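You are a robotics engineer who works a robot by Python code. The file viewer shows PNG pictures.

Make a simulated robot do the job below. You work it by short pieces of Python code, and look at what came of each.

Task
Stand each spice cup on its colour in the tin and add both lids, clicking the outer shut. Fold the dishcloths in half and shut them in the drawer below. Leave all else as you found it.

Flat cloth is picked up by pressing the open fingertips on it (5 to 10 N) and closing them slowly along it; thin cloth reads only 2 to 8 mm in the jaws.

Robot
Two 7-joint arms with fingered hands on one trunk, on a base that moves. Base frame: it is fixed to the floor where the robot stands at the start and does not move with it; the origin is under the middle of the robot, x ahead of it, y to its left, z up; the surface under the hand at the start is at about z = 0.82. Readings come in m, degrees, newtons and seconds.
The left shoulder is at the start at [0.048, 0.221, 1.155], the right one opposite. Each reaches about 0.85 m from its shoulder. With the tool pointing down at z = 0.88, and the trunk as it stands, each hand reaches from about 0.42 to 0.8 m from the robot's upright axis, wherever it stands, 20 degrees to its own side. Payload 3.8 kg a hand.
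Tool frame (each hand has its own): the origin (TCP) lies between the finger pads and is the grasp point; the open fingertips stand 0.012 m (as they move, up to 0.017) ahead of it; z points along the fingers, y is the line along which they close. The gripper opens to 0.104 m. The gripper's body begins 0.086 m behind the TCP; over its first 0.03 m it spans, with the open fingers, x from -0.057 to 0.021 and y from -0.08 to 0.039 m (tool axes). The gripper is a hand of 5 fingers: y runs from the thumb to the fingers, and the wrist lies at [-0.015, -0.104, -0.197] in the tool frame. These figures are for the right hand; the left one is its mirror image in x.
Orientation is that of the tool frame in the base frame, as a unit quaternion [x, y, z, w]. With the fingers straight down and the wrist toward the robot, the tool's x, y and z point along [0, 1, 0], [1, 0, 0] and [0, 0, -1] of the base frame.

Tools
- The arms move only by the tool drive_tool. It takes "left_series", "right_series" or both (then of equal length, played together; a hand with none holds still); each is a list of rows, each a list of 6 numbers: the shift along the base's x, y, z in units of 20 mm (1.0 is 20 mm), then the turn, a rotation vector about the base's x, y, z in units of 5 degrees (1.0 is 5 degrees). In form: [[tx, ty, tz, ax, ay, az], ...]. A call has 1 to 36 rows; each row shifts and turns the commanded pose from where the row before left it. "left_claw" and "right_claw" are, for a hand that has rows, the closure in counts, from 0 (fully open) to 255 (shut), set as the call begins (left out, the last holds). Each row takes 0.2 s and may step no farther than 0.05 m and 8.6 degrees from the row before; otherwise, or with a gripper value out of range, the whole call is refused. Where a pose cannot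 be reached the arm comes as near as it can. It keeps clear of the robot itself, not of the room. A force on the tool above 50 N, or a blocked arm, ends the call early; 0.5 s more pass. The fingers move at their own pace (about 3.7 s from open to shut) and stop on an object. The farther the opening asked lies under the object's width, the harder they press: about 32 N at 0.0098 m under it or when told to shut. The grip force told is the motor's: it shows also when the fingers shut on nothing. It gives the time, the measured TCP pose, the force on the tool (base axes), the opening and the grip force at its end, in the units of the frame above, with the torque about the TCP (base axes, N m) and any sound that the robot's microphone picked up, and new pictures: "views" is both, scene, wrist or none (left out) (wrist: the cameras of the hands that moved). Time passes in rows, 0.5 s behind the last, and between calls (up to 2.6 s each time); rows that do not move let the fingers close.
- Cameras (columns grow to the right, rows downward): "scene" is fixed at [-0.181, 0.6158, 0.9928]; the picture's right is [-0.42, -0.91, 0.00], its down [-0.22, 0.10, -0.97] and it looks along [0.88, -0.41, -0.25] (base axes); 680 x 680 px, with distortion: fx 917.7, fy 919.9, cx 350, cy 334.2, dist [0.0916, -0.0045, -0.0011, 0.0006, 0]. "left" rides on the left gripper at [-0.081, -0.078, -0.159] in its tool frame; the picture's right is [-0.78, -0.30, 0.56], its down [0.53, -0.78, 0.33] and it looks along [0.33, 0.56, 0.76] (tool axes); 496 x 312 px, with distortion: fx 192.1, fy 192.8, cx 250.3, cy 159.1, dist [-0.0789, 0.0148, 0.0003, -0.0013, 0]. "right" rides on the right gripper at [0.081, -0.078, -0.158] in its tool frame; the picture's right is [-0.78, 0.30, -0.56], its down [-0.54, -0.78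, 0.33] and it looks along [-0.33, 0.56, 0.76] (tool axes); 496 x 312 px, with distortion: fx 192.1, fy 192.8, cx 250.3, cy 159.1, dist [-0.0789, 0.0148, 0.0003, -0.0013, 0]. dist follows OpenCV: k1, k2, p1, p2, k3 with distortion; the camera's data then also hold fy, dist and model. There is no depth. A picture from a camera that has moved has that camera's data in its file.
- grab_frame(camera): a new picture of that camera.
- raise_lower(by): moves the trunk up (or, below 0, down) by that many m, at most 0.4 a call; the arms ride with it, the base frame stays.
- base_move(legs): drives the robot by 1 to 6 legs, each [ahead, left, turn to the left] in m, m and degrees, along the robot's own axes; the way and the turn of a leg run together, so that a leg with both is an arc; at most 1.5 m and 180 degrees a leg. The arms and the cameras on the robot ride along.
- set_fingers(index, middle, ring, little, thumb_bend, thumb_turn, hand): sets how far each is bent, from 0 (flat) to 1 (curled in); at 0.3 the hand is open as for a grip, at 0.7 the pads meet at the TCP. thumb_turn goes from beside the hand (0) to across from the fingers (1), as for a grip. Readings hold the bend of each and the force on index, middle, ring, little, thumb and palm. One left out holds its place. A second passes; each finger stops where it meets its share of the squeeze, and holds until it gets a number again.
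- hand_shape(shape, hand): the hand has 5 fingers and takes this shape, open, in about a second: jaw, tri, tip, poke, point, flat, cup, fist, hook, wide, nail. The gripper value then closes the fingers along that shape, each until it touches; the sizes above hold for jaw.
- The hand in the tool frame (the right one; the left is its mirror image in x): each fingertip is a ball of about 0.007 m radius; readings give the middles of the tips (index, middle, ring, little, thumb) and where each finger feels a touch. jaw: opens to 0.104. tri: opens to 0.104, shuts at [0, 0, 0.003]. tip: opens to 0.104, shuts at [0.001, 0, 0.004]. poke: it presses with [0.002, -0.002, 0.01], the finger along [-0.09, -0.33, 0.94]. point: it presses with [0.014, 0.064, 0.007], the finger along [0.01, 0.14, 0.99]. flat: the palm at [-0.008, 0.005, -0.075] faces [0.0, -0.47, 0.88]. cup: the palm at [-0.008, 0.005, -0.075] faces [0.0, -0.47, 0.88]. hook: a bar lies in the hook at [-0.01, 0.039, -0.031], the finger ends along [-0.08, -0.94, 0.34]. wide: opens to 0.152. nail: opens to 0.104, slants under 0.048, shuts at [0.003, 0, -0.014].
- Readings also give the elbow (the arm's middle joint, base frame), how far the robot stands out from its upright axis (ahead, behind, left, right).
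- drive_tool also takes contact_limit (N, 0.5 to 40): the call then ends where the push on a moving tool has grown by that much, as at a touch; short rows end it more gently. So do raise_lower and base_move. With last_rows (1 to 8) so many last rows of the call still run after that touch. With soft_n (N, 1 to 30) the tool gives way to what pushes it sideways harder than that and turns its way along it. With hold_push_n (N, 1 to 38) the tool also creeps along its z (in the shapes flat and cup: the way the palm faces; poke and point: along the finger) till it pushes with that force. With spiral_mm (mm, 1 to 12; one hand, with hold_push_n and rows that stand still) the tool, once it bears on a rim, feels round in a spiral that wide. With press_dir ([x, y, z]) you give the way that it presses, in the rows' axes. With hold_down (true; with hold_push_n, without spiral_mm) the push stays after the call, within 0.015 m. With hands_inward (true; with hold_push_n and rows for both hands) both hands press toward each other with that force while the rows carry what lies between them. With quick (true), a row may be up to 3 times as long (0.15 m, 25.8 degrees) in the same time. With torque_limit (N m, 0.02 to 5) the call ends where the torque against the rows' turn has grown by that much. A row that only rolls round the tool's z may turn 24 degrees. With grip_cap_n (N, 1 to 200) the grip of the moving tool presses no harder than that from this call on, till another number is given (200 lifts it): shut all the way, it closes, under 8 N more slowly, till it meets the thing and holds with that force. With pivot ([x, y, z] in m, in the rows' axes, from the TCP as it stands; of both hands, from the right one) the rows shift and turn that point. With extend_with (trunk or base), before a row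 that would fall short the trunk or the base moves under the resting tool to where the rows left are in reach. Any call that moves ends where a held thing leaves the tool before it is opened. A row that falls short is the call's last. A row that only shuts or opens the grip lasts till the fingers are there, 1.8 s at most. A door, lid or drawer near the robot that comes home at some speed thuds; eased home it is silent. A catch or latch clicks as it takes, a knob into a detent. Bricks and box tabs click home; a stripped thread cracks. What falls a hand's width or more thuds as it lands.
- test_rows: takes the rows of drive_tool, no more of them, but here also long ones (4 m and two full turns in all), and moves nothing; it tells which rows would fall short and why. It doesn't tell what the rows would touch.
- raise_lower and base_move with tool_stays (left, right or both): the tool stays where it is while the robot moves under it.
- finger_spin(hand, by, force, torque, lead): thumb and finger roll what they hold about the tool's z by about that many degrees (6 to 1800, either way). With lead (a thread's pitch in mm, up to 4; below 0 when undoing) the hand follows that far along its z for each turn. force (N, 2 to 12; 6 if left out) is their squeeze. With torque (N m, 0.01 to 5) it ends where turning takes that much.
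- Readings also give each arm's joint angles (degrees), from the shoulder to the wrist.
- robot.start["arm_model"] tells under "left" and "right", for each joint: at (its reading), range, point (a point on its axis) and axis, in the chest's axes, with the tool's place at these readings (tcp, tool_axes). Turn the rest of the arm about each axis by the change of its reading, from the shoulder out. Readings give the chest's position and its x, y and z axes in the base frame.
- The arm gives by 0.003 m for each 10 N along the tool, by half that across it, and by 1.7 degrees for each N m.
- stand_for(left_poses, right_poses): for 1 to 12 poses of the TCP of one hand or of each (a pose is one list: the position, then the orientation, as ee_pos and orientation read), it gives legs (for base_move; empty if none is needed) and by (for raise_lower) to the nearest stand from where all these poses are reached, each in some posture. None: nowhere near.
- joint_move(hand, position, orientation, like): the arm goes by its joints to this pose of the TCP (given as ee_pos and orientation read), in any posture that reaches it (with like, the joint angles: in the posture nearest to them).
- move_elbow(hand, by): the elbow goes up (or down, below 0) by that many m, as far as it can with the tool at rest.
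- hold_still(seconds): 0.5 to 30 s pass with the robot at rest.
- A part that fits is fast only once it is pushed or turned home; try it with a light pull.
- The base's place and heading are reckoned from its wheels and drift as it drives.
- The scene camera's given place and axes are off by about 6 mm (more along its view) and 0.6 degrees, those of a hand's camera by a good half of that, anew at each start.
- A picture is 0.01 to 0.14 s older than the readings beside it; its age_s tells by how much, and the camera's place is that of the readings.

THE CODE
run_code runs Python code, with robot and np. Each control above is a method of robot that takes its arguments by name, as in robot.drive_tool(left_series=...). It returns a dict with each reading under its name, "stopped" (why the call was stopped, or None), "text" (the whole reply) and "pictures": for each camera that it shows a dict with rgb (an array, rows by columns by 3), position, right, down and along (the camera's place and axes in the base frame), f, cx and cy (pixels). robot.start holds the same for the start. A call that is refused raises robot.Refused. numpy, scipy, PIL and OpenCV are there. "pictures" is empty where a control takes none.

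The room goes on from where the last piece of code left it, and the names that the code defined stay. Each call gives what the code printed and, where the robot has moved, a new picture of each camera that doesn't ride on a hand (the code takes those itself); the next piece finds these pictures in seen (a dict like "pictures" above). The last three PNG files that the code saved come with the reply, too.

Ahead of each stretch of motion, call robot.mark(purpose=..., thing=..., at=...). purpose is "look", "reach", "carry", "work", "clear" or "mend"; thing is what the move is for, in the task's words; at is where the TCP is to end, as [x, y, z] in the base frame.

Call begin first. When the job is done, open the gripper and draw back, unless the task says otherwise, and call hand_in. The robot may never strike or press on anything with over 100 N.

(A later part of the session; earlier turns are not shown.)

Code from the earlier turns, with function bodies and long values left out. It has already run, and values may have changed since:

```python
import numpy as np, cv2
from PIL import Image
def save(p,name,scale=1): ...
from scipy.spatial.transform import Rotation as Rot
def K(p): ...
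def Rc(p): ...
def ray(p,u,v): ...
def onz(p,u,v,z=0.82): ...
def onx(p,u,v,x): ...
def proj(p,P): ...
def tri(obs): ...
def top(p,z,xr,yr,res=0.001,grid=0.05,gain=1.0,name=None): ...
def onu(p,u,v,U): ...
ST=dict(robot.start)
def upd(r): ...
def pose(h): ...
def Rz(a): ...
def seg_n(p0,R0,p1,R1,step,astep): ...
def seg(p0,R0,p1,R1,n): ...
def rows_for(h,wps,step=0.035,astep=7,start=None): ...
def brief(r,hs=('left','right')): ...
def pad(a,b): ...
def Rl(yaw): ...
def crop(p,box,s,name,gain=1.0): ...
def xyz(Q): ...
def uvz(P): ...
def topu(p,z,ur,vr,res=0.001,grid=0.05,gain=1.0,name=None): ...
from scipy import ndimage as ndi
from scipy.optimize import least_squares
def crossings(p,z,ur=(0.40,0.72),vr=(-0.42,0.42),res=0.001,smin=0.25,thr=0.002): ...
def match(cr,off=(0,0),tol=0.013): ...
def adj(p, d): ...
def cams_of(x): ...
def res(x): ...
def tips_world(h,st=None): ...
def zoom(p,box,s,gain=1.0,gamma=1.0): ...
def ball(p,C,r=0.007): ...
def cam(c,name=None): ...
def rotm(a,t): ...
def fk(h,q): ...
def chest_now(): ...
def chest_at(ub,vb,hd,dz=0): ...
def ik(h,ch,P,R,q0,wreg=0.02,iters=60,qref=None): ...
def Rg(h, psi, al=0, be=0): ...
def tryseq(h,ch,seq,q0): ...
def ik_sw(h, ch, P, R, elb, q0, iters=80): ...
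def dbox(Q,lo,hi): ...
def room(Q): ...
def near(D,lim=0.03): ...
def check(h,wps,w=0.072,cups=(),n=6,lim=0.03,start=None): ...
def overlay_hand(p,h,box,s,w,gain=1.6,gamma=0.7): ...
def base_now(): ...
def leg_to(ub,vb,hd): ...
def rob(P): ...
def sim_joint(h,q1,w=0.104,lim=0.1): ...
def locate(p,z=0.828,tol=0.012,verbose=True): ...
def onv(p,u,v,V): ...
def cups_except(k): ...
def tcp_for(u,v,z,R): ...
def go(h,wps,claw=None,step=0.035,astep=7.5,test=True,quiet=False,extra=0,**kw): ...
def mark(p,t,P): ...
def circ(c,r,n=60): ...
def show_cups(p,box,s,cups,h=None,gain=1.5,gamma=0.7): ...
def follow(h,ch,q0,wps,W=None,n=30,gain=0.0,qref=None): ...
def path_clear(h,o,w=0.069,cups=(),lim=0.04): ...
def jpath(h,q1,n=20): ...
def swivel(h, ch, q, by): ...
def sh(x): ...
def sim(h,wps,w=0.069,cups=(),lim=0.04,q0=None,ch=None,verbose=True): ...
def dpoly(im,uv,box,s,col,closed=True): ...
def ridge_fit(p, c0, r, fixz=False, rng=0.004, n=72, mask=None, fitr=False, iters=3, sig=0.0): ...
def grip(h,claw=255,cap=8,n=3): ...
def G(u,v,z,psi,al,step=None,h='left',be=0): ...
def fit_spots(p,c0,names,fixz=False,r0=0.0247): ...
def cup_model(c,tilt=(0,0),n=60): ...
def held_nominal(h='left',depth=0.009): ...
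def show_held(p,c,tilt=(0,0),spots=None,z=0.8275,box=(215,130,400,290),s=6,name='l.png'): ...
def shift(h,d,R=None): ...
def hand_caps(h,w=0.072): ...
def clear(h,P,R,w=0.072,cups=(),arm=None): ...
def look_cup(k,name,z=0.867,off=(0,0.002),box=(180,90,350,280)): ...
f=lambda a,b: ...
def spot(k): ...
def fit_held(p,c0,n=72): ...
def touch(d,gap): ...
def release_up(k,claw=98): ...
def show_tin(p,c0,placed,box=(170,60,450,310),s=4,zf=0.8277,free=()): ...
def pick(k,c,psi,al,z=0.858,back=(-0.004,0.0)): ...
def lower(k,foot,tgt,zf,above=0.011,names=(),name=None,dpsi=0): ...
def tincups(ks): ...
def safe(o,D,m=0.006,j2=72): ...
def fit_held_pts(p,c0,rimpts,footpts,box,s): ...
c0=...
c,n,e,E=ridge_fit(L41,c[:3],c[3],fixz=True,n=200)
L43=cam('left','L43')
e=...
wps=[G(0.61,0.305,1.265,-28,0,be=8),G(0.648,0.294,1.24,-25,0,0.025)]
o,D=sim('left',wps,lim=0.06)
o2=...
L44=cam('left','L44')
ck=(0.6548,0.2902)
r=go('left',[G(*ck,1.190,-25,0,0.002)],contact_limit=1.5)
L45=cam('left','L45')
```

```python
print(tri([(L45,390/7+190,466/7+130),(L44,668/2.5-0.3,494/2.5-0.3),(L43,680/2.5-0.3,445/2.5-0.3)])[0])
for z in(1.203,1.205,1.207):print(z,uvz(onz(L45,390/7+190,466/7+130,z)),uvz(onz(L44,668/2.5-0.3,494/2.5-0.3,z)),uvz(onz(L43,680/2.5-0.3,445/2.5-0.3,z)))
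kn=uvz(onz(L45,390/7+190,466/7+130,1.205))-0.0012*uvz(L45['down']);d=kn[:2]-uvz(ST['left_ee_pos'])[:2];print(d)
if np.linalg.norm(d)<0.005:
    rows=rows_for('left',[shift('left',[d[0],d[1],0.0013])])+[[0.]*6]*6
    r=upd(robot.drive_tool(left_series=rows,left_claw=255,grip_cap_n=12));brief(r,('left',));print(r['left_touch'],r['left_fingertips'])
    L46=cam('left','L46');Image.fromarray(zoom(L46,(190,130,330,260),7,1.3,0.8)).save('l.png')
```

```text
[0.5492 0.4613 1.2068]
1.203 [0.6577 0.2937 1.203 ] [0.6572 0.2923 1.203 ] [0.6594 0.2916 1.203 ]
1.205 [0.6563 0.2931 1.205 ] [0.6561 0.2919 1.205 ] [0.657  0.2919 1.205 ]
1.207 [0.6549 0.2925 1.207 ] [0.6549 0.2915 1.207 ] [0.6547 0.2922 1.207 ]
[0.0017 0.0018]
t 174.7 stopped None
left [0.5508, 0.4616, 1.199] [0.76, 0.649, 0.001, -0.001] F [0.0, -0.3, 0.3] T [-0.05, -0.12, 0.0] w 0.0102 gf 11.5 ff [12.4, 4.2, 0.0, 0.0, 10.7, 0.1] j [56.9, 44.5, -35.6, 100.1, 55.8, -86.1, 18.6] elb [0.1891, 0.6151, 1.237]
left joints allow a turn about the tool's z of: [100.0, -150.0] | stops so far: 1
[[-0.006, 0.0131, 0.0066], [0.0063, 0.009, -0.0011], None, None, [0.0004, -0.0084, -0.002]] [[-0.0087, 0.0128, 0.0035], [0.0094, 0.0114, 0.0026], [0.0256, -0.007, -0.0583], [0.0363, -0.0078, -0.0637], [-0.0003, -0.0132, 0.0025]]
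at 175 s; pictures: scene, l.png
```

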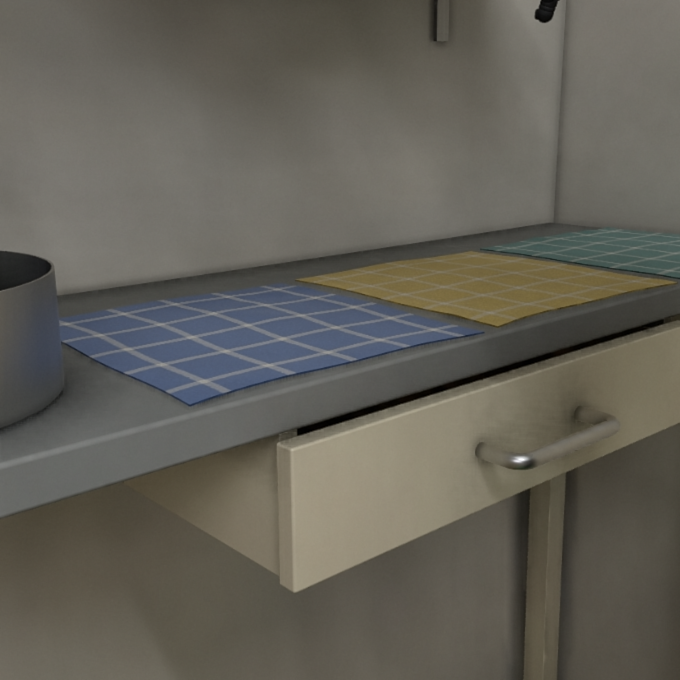

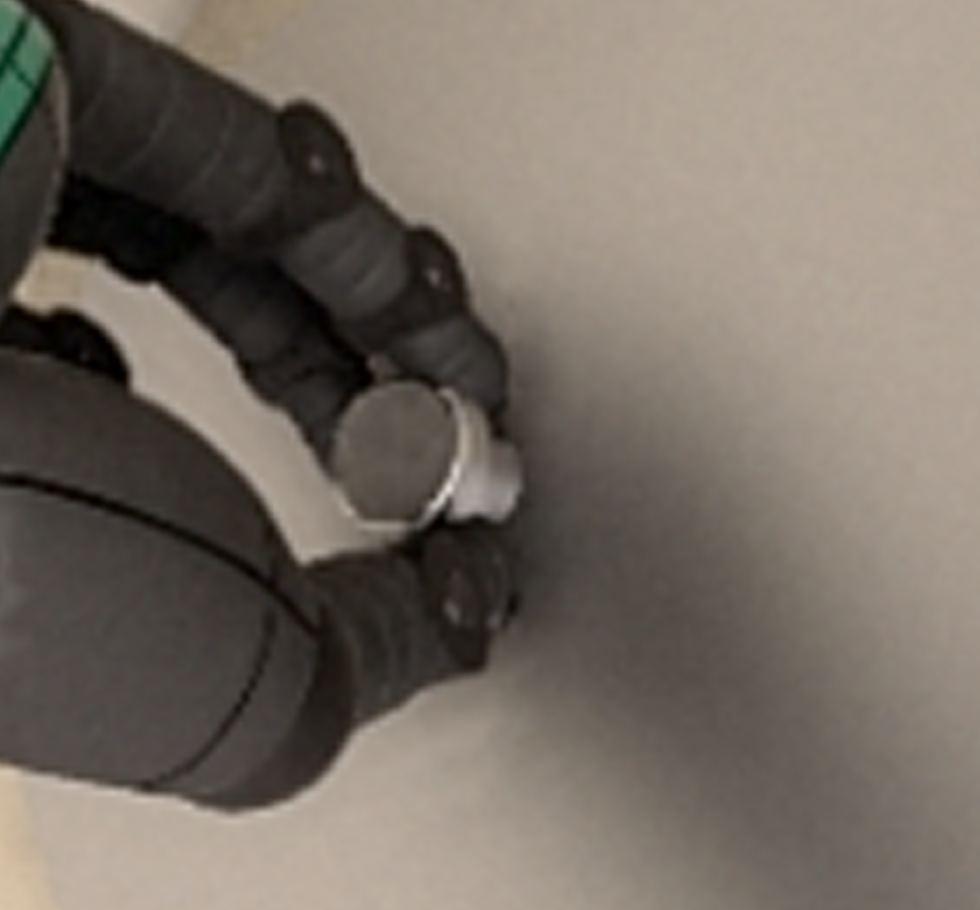

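```python
mark('carry','inner lid',G(0.557,0.52,0.877,-10,0)[0])
r=go('left',[shift('left',[-0.002,0,0.012])+(0.006,),shift('left',[-0.012,0.015,0.04])+(0.016,)]);print(r['left_touch'])
L47=cam('left','L47')
def edge_fit(p,c0,r,tilt0=(0,0),feat=None,fitr=False,fixtilt=False,n=160,Ws=(8,4,2,1.5),prior=0.003,mask=None,sign=0,thr=1.0):
    rgb=p['rgb'].astype(float)
    g=feat(rgb) if feat else rgb.mean(2)
    x=np.r_[c0,tilt0,r].astype(float)
    cur=lambda x:proj(p,xyz(x[:3]+Rot.from_rotvec([x[3],x[4],0],degrees=True).apply(circ([0,0,0],x[5],n))))
    for W in Ws:
        uv=cur(x);t=np.roll(uv,-1,0)-np.roll(uv,1,0);nrm=np.stack([t[:,1],-t[:,0]],1);nrm/=np.linalg.norm(nrm,axis=1)[:,None]+1e-9
        nrm*=np.sign(((uv-proj(p,xyz(x[:3])))*nrm).sum(1))[:,None];ss=np.arange(-W,W+.01,0.1)
        f=lambda dd:ndi.map_coordinates(g,[(uv[:,1,None]+(ss+dd)*nrm[:,1,None]),(uv[:,0,None]+(ss+dd)*nrm[:,0,None])],order=1,mode='nearest')
        resp=f(1)+f(0.5)-f(-1)-f(-0.5);resp=np.abs(resp) if sign==0 else resp*sign
        k=resp.argmax(1);ok=(resp.max(1)>thr)&(k>0)&(k<len(ss)-1)&(uv[:,0]>3)&(uv[:,0]<492)&(uv[:,1]>3)&(uv[:,1]<308)&~handmask(p,uv)
        if mask is not None: ok&=mask(uv)
        E=uv+ss[k][:,None]*nrm
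        s=least_squares(lambda y:np.r_[((cur(y)-E)*nrm).sum(1)[ok]/0.4,(y[:3]-c0)/prior,(y[3:5]-tilt0)/(1e-3 if fixtilt else 10),(y[5]-r)/(0.003 if fitr else 1e-6)],x,loss='cauchy',x_scale=[.001]*3+[1,1,.001]);x=s.x
    return x,E[ok],float(np.median(np.abs(s.fun[:-6]))*0.4),cur(x)
from matplotlib.path import Path as MPath
HM=MPath(np.array([(0,200),(60,208),(130,142),(185,118),(228,130),(266,160),(272,200),(280,240),(250,272),(200,275),(150,312),(0,312)]))
def handmask(p,uv):return HM.contains_points(uv)
chroma=lambda rgb:(rgb[...,0]+rgb[...,1])/2-rgb[...,2]
def show_fit(p,E,uv,name='l.png',box=(150,60,450,312),s=4,extra=()):
    im=zoom(p,box,s,1.3,0.8);dpoly(im,uv,box,s,(0,255,0))
    for q in E:cv2.circle(im,tuple(((q-box[:2])*s).astype(int)),2,(255,0,255),-1)
    for e in extra:dpoly(im,e,box,s,(0,160,255))
    Image.fromarray(im).save(name)
x44,E,e,uv=edge_fit(L44,np.array([0.656,0.2915,1.1865]),0.0995,feat=chroma,sign=1,fitr=True,fixtilt=True,prior=np.array([0.01,0.01,1e-5]));print('on shelf',x44,len(E),e)
x43,E,e,uv=edge_fit(L43,np.array([0.656,0.2915,1.1865]),0.0995,feat=chroma,sign=1,fitr=True,fixtilt=True,prior=np.array([0.01,0.01,1e-5]));print('on shelf',x43,len(E),e)
c0=uvz(ST['left_ee_pos'])+[0,0,-0.0125]
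x47,E,e,uv=edge_fit(L47,c0,x44[5],feat=chroma,sign=1);print('held',x47,c0,len(E),e);show_fit(L47,E,uv)
```

```text
t 176.3 stopped None
left [0.5349, 0.4727, 1.2388] [0.76, 0.65, 0.001, -0.002] F [0.1, -0.1, -1.3] T [0.01, -0.02, 0.01] w 0.0106 gf 11.9 ff [11.7, 5.6, 0.1, 0.0, 13.1, 0.0] j [60.1, 46.1, -33.0, 101.5, 59.2, -91.2, 18.3] elb [0.189, 0.6218, 1.2521]
left joints allow a turn about the tool's z of: [100.0, -150.0] | stops so far: 1
uvz [0.6445 0.3069 1.2388] elbow [0.3531 0.5456 1.2521] err [-0.2303 -0.0113 -0.2   ]
[[-0.006, 0.0118, 0.0032], [0.0064, 0.0076, 0.0016], None, None, [-0.0015, -0.0104, 0.0014]]
Traceback (most recent call last):
  File "code82", line 20, in <module>
    from matplotlib.path import Path as MPath
ModuleNotFoundError: No module named 'matplotlib'
at 176 s; pictures: scene
```

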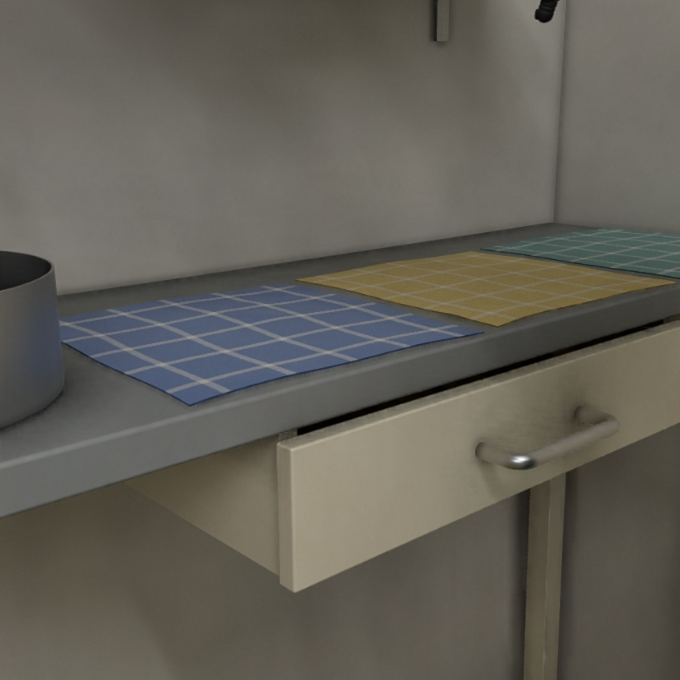

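```python
HM=np.array([(0,200),(60,208),(130,142),(185,118),(228,130),(266,160),(272,200),(280,240),(250,272),(200,275),(150,312),(0,312)],np.float32)
def handmask(p,uv):return np.array([cv2.pointPolygonTest(HM,(float(a),float(b)),False)>=0 for a,b in uv])
chroma=lambda rgb:(rgb[...,0]+rgb[...,1])/2-rgb[...,2]
def show_fit(p,E,uv,name='l.png',box=(150,60,450,312),s=4,extra=()):
    im=zoom(p,box,s,1.3,0.8);dpoly(im,uv,box,s,(0,255,0))
    for q in E:cv2.circle(im,tuple(((q-box[:2])*s).astype(int)),2,(255,0,255),-1)
    for e in extra:dpoly(im,e,box,s,(0,160,255))
    Image.fromarray(im).save(name)
x44,E,e,uv=edge_fit(L44,np.array([0.656,0.2915,1.1865]),0.0995,feat=chroma,sign=1,fitr=True,fixtilt=True,prior=np.array([0.01,0.01,1e-5]));print('on shelf',x44,len(E),e)
x43,E,e,uv=edge_fit(L43,np.array([0.656,0.2915,1.1865]),0.0995,feat=chroma,sign=1,fitr=True,fixtilt=True,prior=np.array([0.01,0.01,1e-5]));print('on shelf',x43,len(E),e)
c0=uvz(ST['left_ee_pos'])+[0,0,-0.0125]
x47,E,e,uv=edge_fit(L47,c0,x44[5],feat=chroma,sign=1);print('held',x47,c0,len(E),e);show_fit(L47,E,uv)
```

```text
on shelf [ 0.6565  0.2922  1.1865 -0.     -0.      0.1001] 105 0.2157483078705953
on shelf [ 0.6569  0.2936  1.1865  0.     -0.      0.1011] 91 0.2941243541231308
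held [ 0.6461  0.3076  1.2286  2.2288 -0.7396  0.1001] [0.6445 0.3069 1.2263] 92 0.18994907341143624
at 176 s; pictures: l.png
```

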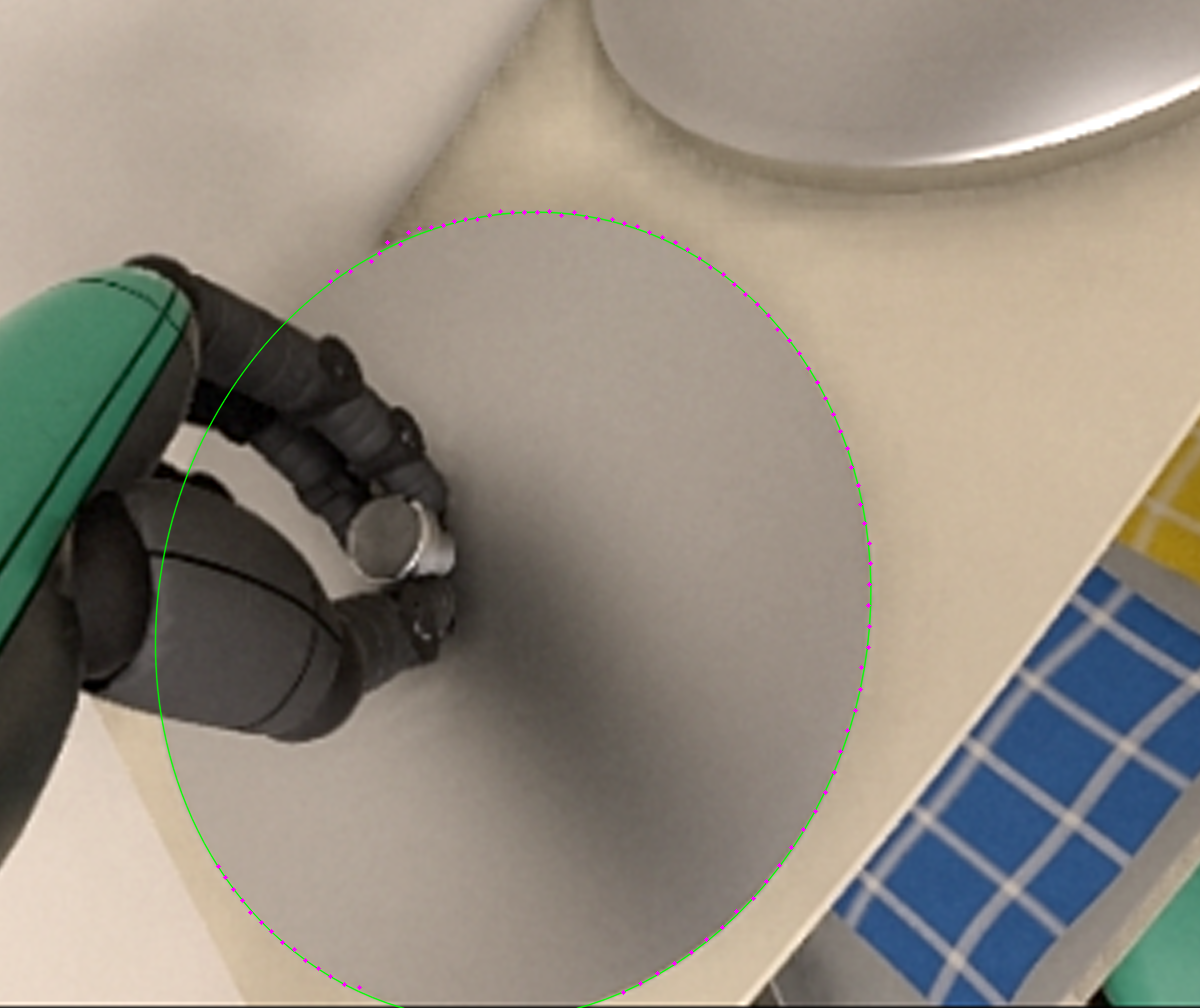

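```python
def uvzR(R): return Rz(-16)*R      # tool orientation in counter axes
def to_tool(x):
    P,R=pose('left');Ru=uvzR(R);n=Rot.from_rotvec([x[3],x[4],0],degrees=True).apply([0,0,1.])
    return Ru.inv().apply(x[:3]-uvz(P)),Ru.inv().apply(n)
def lid_now(T):
    P,R=pose('left');Ru=uvzR(R);n=Ru.apply(T[1]);return uvz(P)+Ru.apply(T[0]),np.degrees([-n[1],n[0]])
def lid_wp(T,c,psi,tilt=(0,0),step=None):
    R0=uvzR(Rg('left',psi,0));n=R0.apply(T[1]);nt=Rot.from_rotvec([tilt[0],tilt[1],0],degrees=True).apply([0,0,1.])
    ax=np.cross(n,nt);Ru=Rot.from_rotvec(ax/(np.linalg.norm(ax)+1e-12)*np.arcsin(np.linalg.norm(ax)))*R0
    w=(xyz(np.array(c)-Ru.apply(T[0])),Rz(16)*Ru);return w if step is None else w+(step,)
TL=to_tool(x47);print(TL,lid_now(TL))
def lid_clear(o,T,r):
    worst={}
    for q,e,wr,P,R in o:
        Ru=uvzR(R);c=uvz(P)+Ru.apply(T[0]);Q=circ(c,r,36);Q=np.vstack([Q,Q-[0,0,0.004]]);D=room(Q)
        for k in('shelf','wall','bracket','tin'):worst[k]=min(worst.get(k,1),round(float(D[k].min()),3))
    return worst
wps=[lid_wp(TL,(0.61,0.45,1.228),-20),lid_wp(TL,(0.56,0.585,1.222),-15),lid_wp(TL,(0.555,0.59,1.10),-15),lid_wp(TL,(0.557,0.545,0.99),-15)]
o,D=sim('left',wps,lim=0.06);print(lid_clear(o,TL,0.1),max(x[0][1] for x in o),min(x[0][0] for x in o))
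r=go('left',wps,step=0.03);print(r['left_touch'])
L48=cam('left','L48');save(L48,'l.png',2.5)
```

```text
(array([0.0012, 0.0012, 0.0102]), array([-0.0366,  0.0029, -0.9993])) (array([0.6461, 0.3076, 1.2286]), array([ 2.2282, -0.7394]))
  wp 0 [ 41.  70. -15. 106.  76. -83.  11.] elb [0.26 0.63 1.27] err 0.0000
  wp 1 [ -1.  68.  35. 104.  78. -89.  -3.] elb [0.19 0.65 1.24] err 0.0000
  wp 2 [-11.  54.  35. 106.  68. -80. -11.] elb [0.16 0.62 1.18] err 0.0000
  wp 3 [-15.  45.  24. 106.  57. -67. -11.] elb [0.14 0.59 1.14] err 0.0000
   {'shelf': (0.0392, 'thumb', 8)}
{'shelf': 0.031, 'wall': 0.029, 'bracket': 0.058, 'tin': 0.087} 85.68802375203197 -14.554873320326848
t 180.7 stopped None
left [0.384, 0.6763, 0.9993] [0.702, 0.712, -0.014, 0.01] F [0.1, -0.1, -1.1] T [0.02, 0.01, 0.01] w 0.0106 gf 12.1 ff [11.6, 5.6, 0.0, 0.0, 13.1, 0.0] j [-13.9, 44.5, 23.6, 106.3, 56.8, -68.0, -11.3] elb [-0.032, 0.607, 1.1379]
left joints allow a turn about the tool's z of: [170.0, -100.0] | stops so far: 1
uvz [0.5555 0.5443 0.9993] elbow [0.1366 0.5923 1.1379] err [-0.0132 -0.2301 -0.9577]
[[-0.0059, 0.0122, 0.0028], [0.0059, 0.0076, 0.0015], None, None, [-0.0012, -0.0095, 0.0015]]
at 181 s; pictures: scene, l.png
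```

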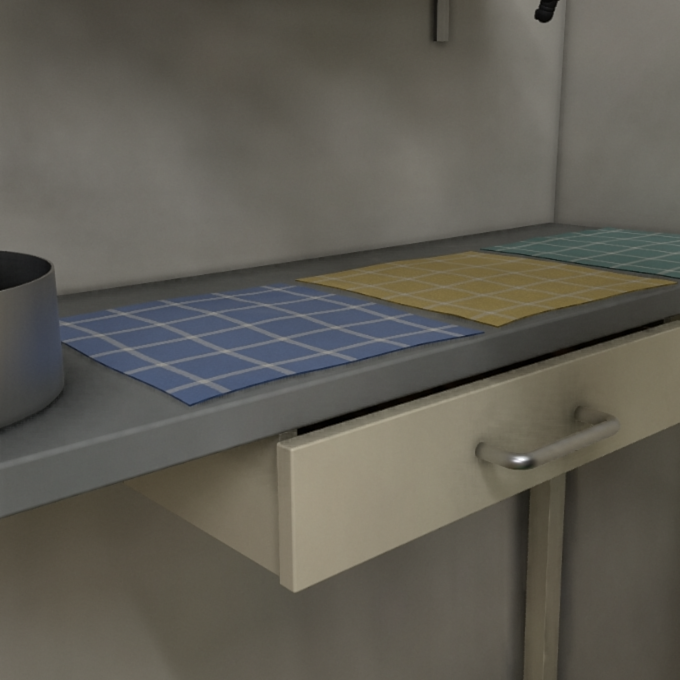

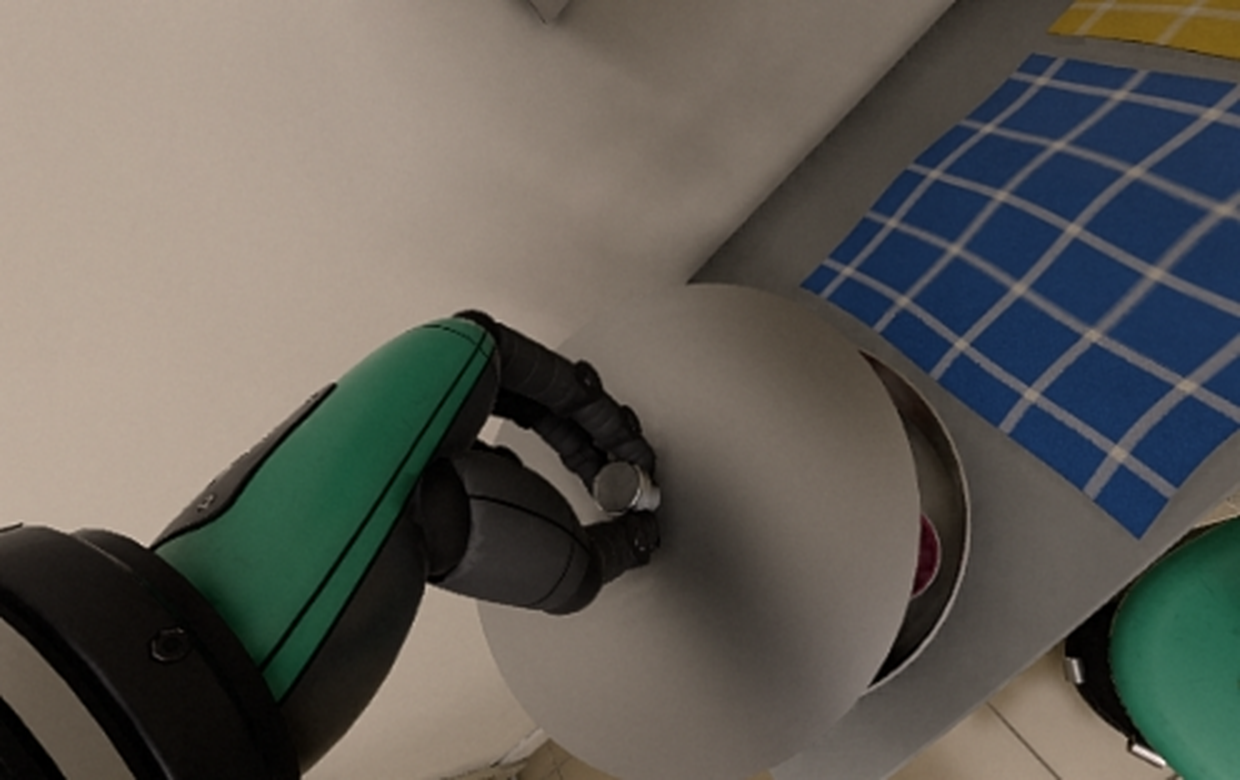

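```python
def lm_to_fk(off,Q):
    x,c0=off;return c0+Rz(x[3]).apply(np.array(Q)-c0)+x[:3]
off=locate(L48,tol=0.015);tp=lm_to_fk(off,[0.557,0.521,0.900]);print('pred',tp)
c0,t0=lid_now(TL);print(c0,t0)
xl,E,e,uv=edge_fit(L48,c0,0.1001,tilt0=t0,Ws=(3,2,1.5),thr=3);print('lid',xl,len(E),e)
lidpoly=uv.astype(np.float32)
outside=lambda q:np.array([cv2.pointPolygonTest(lidpoly,(float(a),float(b)),True)<-2 for a,b in q])
for z in(tp[2],tp[2]+0.002):
    c,n,e,E2=ridge_fit(L48,[tp[0],tp[1],z],0.102,fixz=True,n=240,mask=outside);print('rim',c,n,e)
show_fit(L48,np.vstack([E,E2]),uv,extra=[proj(L48,xyz(circ(c[:3],0.102,120)))])
```

```text
22 centre [0.5775 0.2508 0.8282] offset [ 0.0004  0.0027 -0.0026 -0.2711] rms px 0.11760840973803972
pred [0.5587 0.5238 0.8974]
[0.5568 0.5448 0.989 ] [0.2819 0.4483]
lid [ 0.5566  0.5449  0.9892  0.5831 -0.2654  0.1001] 89 0.11013122710458989
rim [0.5562 0.5223 0.8974 0.102 ] 69 0.19204949669220053
rim [0.5562 0.5226 0.8994 0.102 ] 69 0.10143945174035972
at 181 s; pictures: l.png
```

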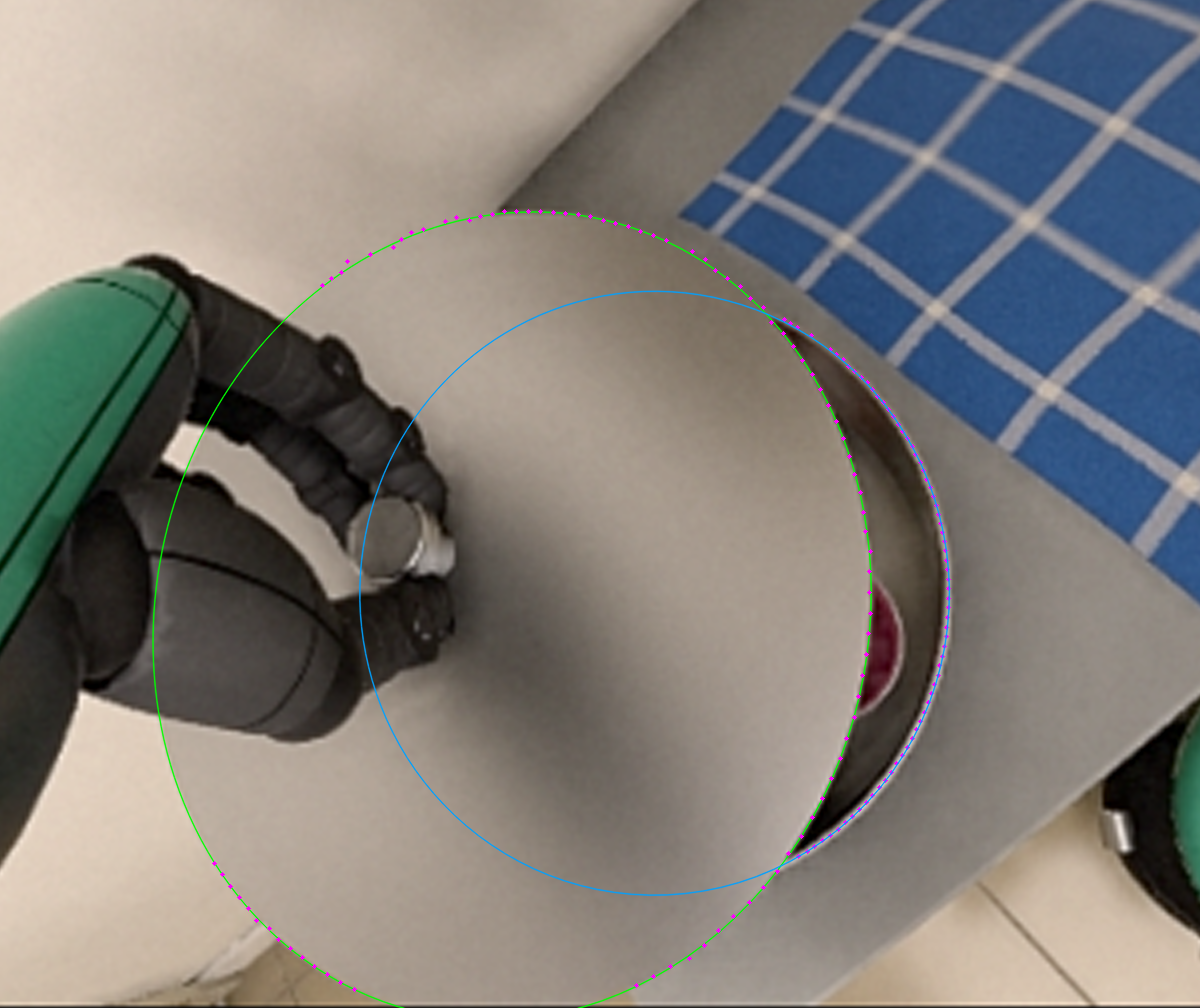

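```python
TL=to_tool((xl+np.r_[c0,t0,0.1001])/2)
r=go('left',[lid_wp(TL,(0.5565,0.5228,0.945),-15,step=0.025),lid_wp(TL,(0.5565,0.5228,0.906),-15,step=0.014)])
L49=cam('left','L49');c0,t0=lid_now(TL);print(c0,t0)
im=zoom(L49,(230,95,390,312),6,1.5,0.7);Image.fromarray(im).save('l.png')
dpoly(im,proj(L49,xyz(circ(c0,0.1001,120))),(230,95),6,(0,255,0));dpoly(im,proj(L49,xyz(circ([0.5562,0.5225,0.899],0.102,120))),(230,95),6,(0,160,255));Image.fromarray(im).save('c.png')
```

```text
t 182.1 stopped None
left [0.3907, 0.6553, 0.9165] [0.7, 0.714, -0.012, 0.014] F [-0.1, -0.1, -1.0] T [0.02, -0.01, 0.02] w 0.0106 gf 12.5 ff [11.6, 5.5, 0.0, 0.0, 13.1, 0.0] j [-13.5, 38.8, 15.3, 99.9, 51.0, -57.6, -13.8] elb [-0.0309, 0.5833, 1.116]
left joints allow a turn about the tool's z of: [160.0, -220.0] | stops so far: 1
uvz [0.5562 0.5222 0.9165] elbow [0.1311 0.5692 1.116 ] err [0.8792 0.1996 0.3185]
[0.5575 0.5228 0.9063] [ 0.1488 -0.3264]
at 182 s; pictures: scene, l.png, c.png
```

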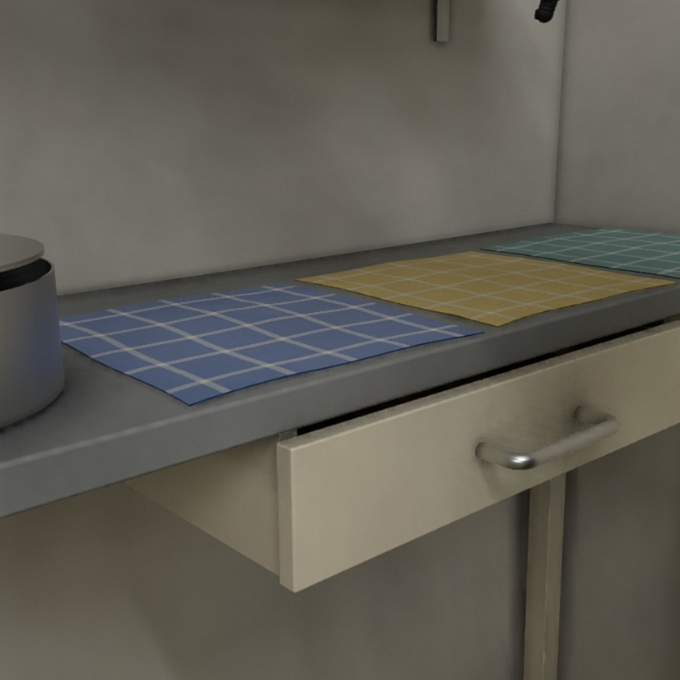

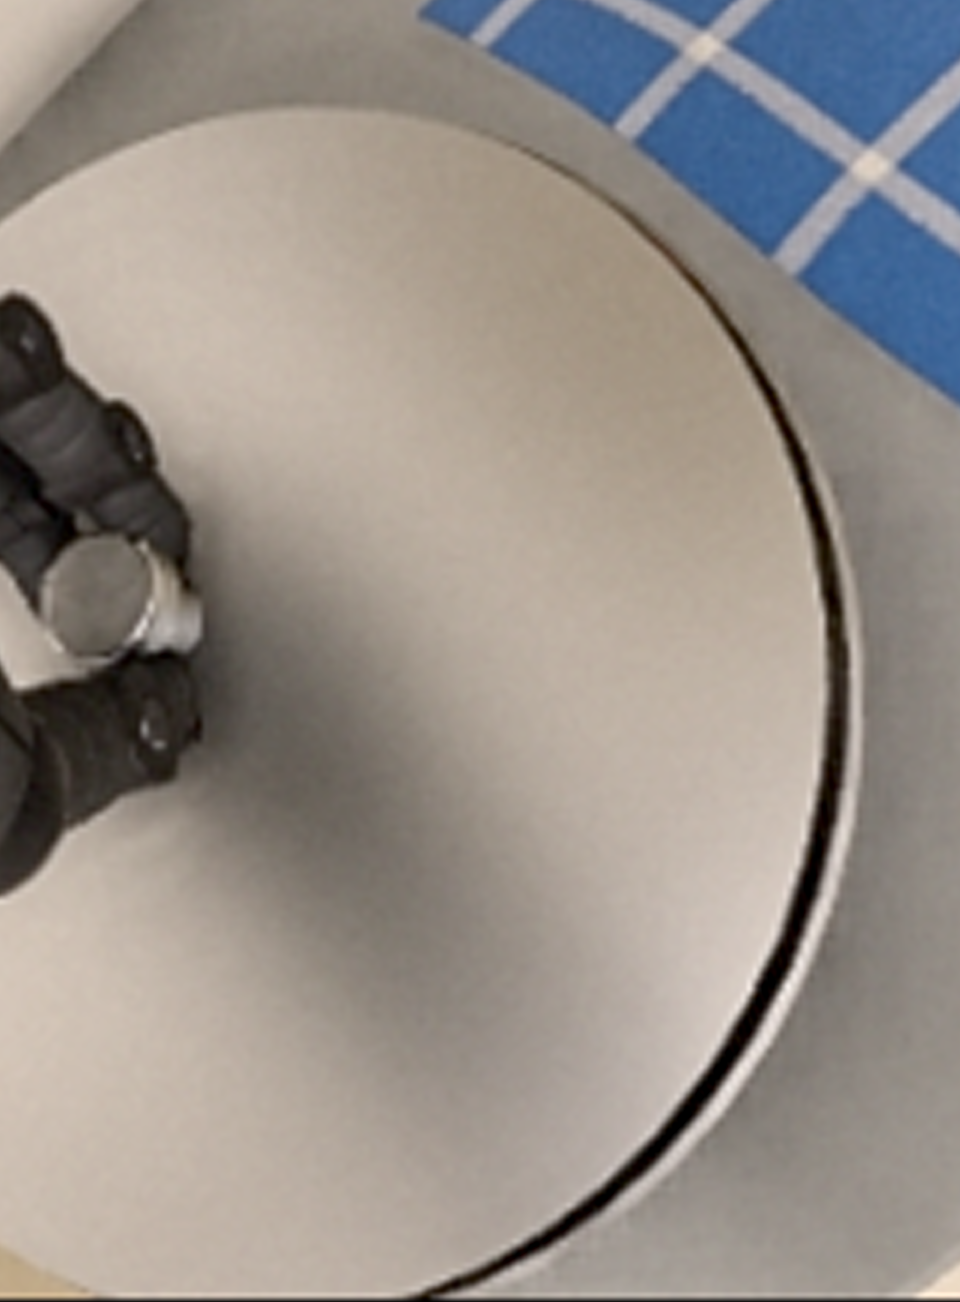

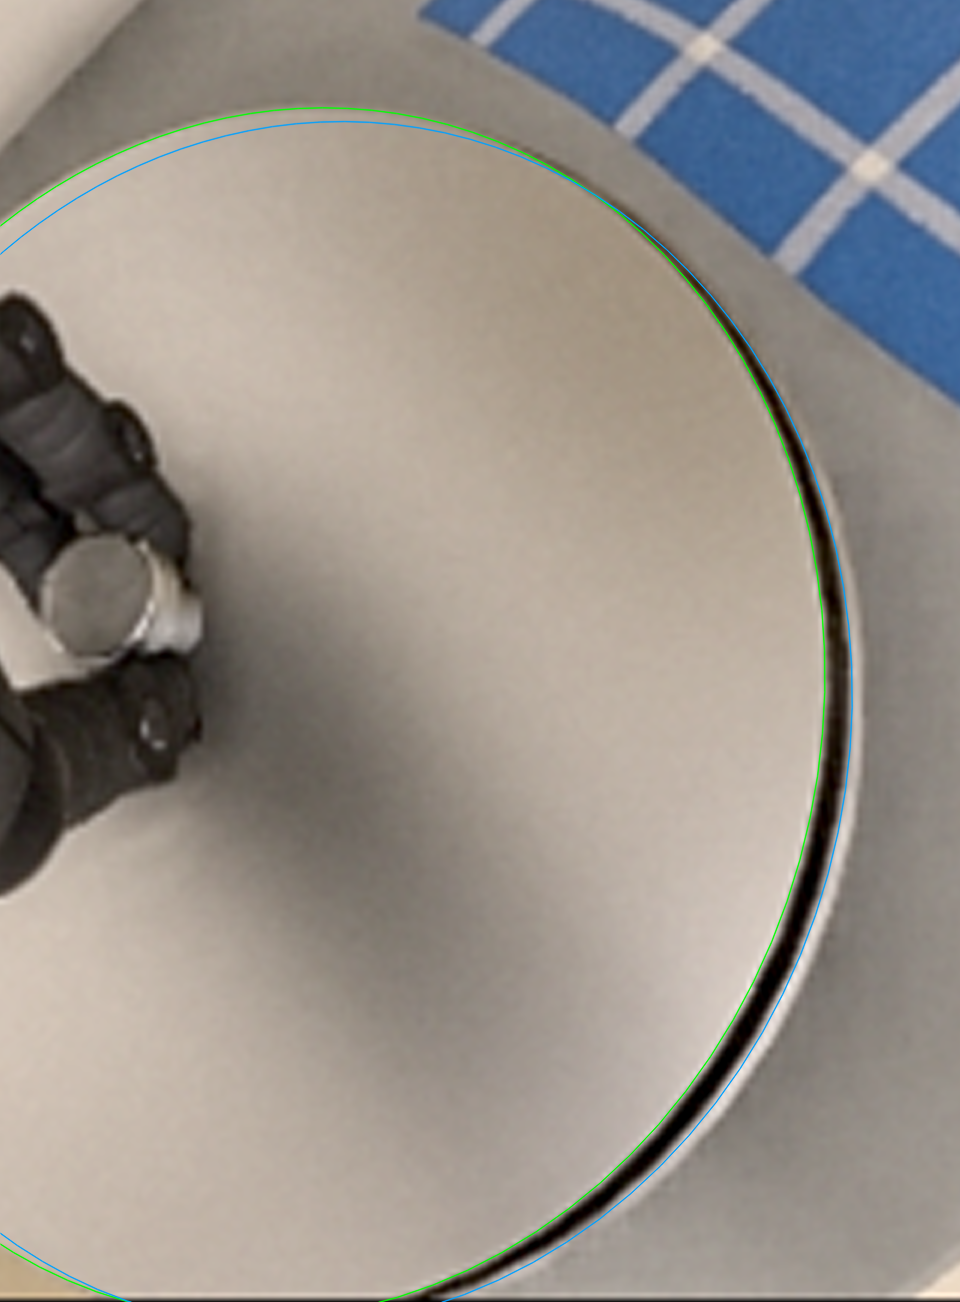

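```python
S49=cam('scene','S49');Image.fromarray(zoom(S49,(0,220,80,310),10,1.5,0.8)).save('s.png')
vis=lambda q:(q[:,0]>318)|((q[:,1]>290)&(q[:,0]>300))
for z in(0.897,0.899):
  for rr in(0.1012,0.102):
    xt,E,e,uv=edge_fit(L49,np.array([0.5562,0.522,z]),rr,fixtilt=True,Ws=(2,1.5,1.5),sign=1,thr=20,mask=vis,prior=np.array([.01,.01,1e-5]),n=300);print('tin inner',xt,len(E),e)
xt,E,e,uv=edge_fit(L49,np.array([0.5562,0.522,0.898]),0.1015,fixtilt=True,fitr=True,Ws=(2,1.5,1.5),sign=1,thr=20,mask=vis,prior=np.array([.01,.01,1e-5]),n=300);print('tin inner r',xt,len(E),e)
xl,E,e,uv=edge_fit(L49,c0,0.1001,tilt0=t0,Ws=(2,1.5,1.5),sign=-1,thr=8,prior=0.002,n=300);print('lid',xl,len(E),e)
```

```text
tin inner [ 0.556   0.5218  0.897  -0.      0.      0.1012] 80 0.2012041289419503
tin inner [ 0.5567  0.5223  0.897  -0.      0.      0.102 ] 81 0.10622293446471641
tin inner [ 0.556   0.5219  0.899  -0.      0.      0.1012] 82 0.09710258626974627
tin inner [ 0.5568  0.5223  0.899  -0.     -0.      0.102 ] 86 0.10172460315263282
tin inner r [ 0.5585  0.5232  0.898  -0.     -0.      0.1038] 91 0.21372455004508475
lid [ 0.5571  0.5228  0.9064  0.3258 -0.8019  0.1001] 162 0.09543938596781328
at 182 s; pictures: s.png
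```

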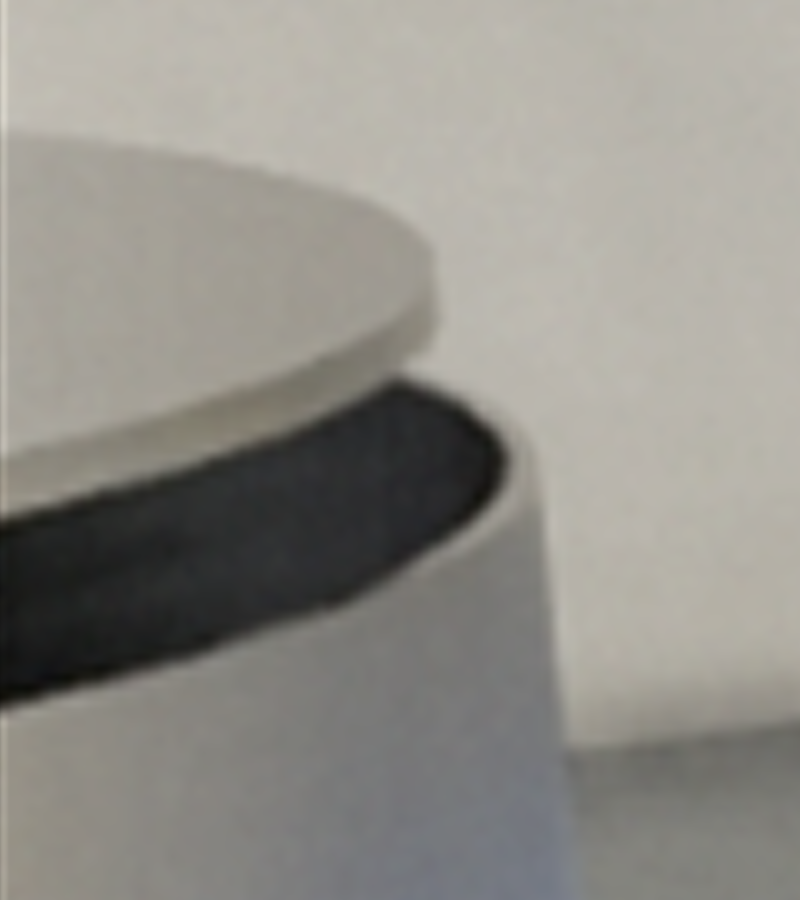

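```python
P,R=pose('left');R1=Rz(16)*Rot.from_rotvec([-0.2,0.5,0],degrees=True)*uvzR(R)
r=go('left',[(P+xyz([-0.0011,-0.0009,-0.004]),R1,0.004),(P+xyz([-0.0011,-0.0009,-0.014]),R1,0.0025),(P+xyz([-0.0011,-0.0009,-0.029]),R1,0.004),(P+xyz([-0.0011,-0.0009,-0.042]),R1,0.002)],contact_limit=2)
print(lid_now(TL),r['left_touch'])
L50=cam('left','L50');Image.fromarray(zoom(L50,(180,70,420,312),4,1.4,0.8)).save('l.png')
```

```text
t 184.1 stopped stopped in row 8 (left hand): the force on the tool changed by as much as was asked; the commanded pose now lies on the row's line, as far along as the tool got
left [0.3895, 0.654, 0.9037] [0.699, 0.715, -0.018, 0.014] F [0.1, -0.2, 0.1] T [-0.02, 0.08, 0.02] w 0.0095 gf 12.2 ff [12.0, 5.2, 0.1, 0.0, 16.7, 0.0] j [-13.1, 38.2, 14.3, 98.1, 51.1, -56.6, -14.7] elb [-0.0289, 0.5811, 1.113]
left joints allow a turn about the tool's z of: [160.0, -220.0] | stops so far: 1 | stopped in row 8 (left hand): the force on the tool changed by as much as was asked; the commanded pose now lies on the row's line, as far along as the tool got
uvz [0.5547 0.5213 0.9037] elbow [0.1324 0.5666 1.113 ] err [-0.3907 -0.1317 29.2   ]
(array([0.5558, 0.5218, 0.8935]), array([-0.1897,  0.2743])) [[-0.0067, 0.0128, 0.0027], [0.0072, 0.0106, -0.0002], None, None, [-0.0005, -0.0117, 0.0036]]
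at 184 s; pictures: scene, l.png
```

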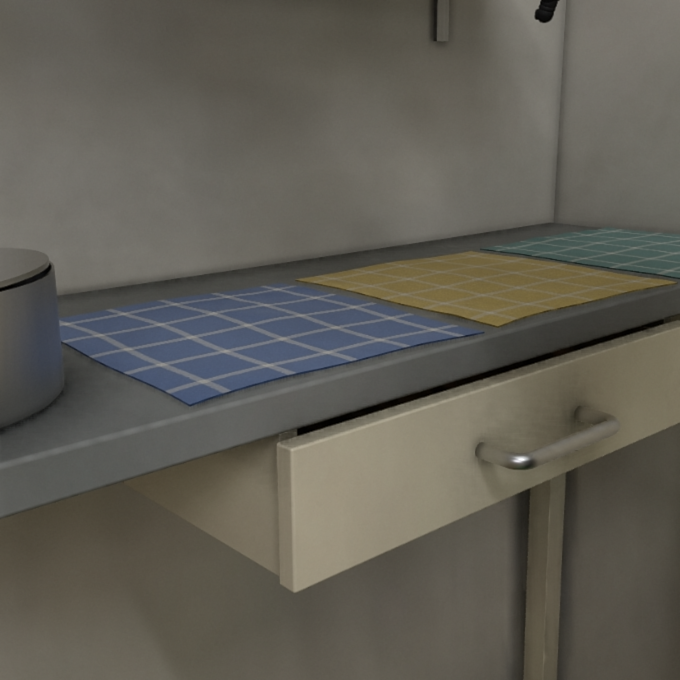

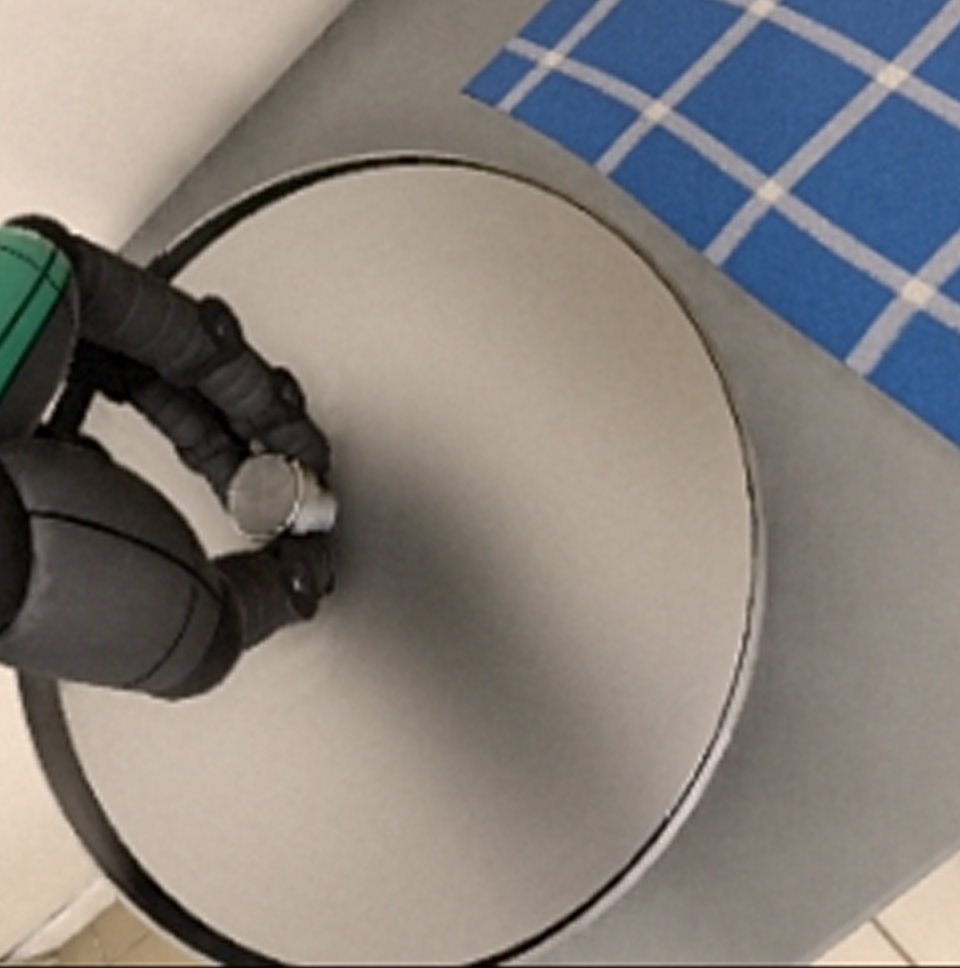

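```python
c0,t0=lid_now(TL)
xl,E,e,uv=edge_fit(L50,c0,0.1001,tilt0=(-1,3),Ws=(3,2,1.5),sign=-1,thr=15,prior=0.003,n=300);print('lid',xl,len(E),e)
xt,E2,e,uv2=edge_fit(L50,np.array([0.556,0.522,0.898]),0.1012,fixtilt=True,fitr=True,Ws=(2,1.5,1.5),sign=1,thr=15,prior=np.array([.01,.01,0.003]),n=300);print('tin inner',xt,len(E2),e)
show_fit(L50,np.vstack([E,E2]),uv,box=(180,100,390,312),s=6,extra=[uv2])
S50=cam('scene','S50');Image.fromarray(zoom(S50,(0,220,80,310),10,1.5,0.8)).save('s.png')
```

```text
lid [ 0.5558  0.5212  0.8933 -3.0563  1.4565  0.1001] 175 0.08492471437153909
tin inner [0.5566 0.522  0.8986 0.     0.     0.1022] 168 0.19968384332211972
at 184 s; pictures: l.png, s.png
```

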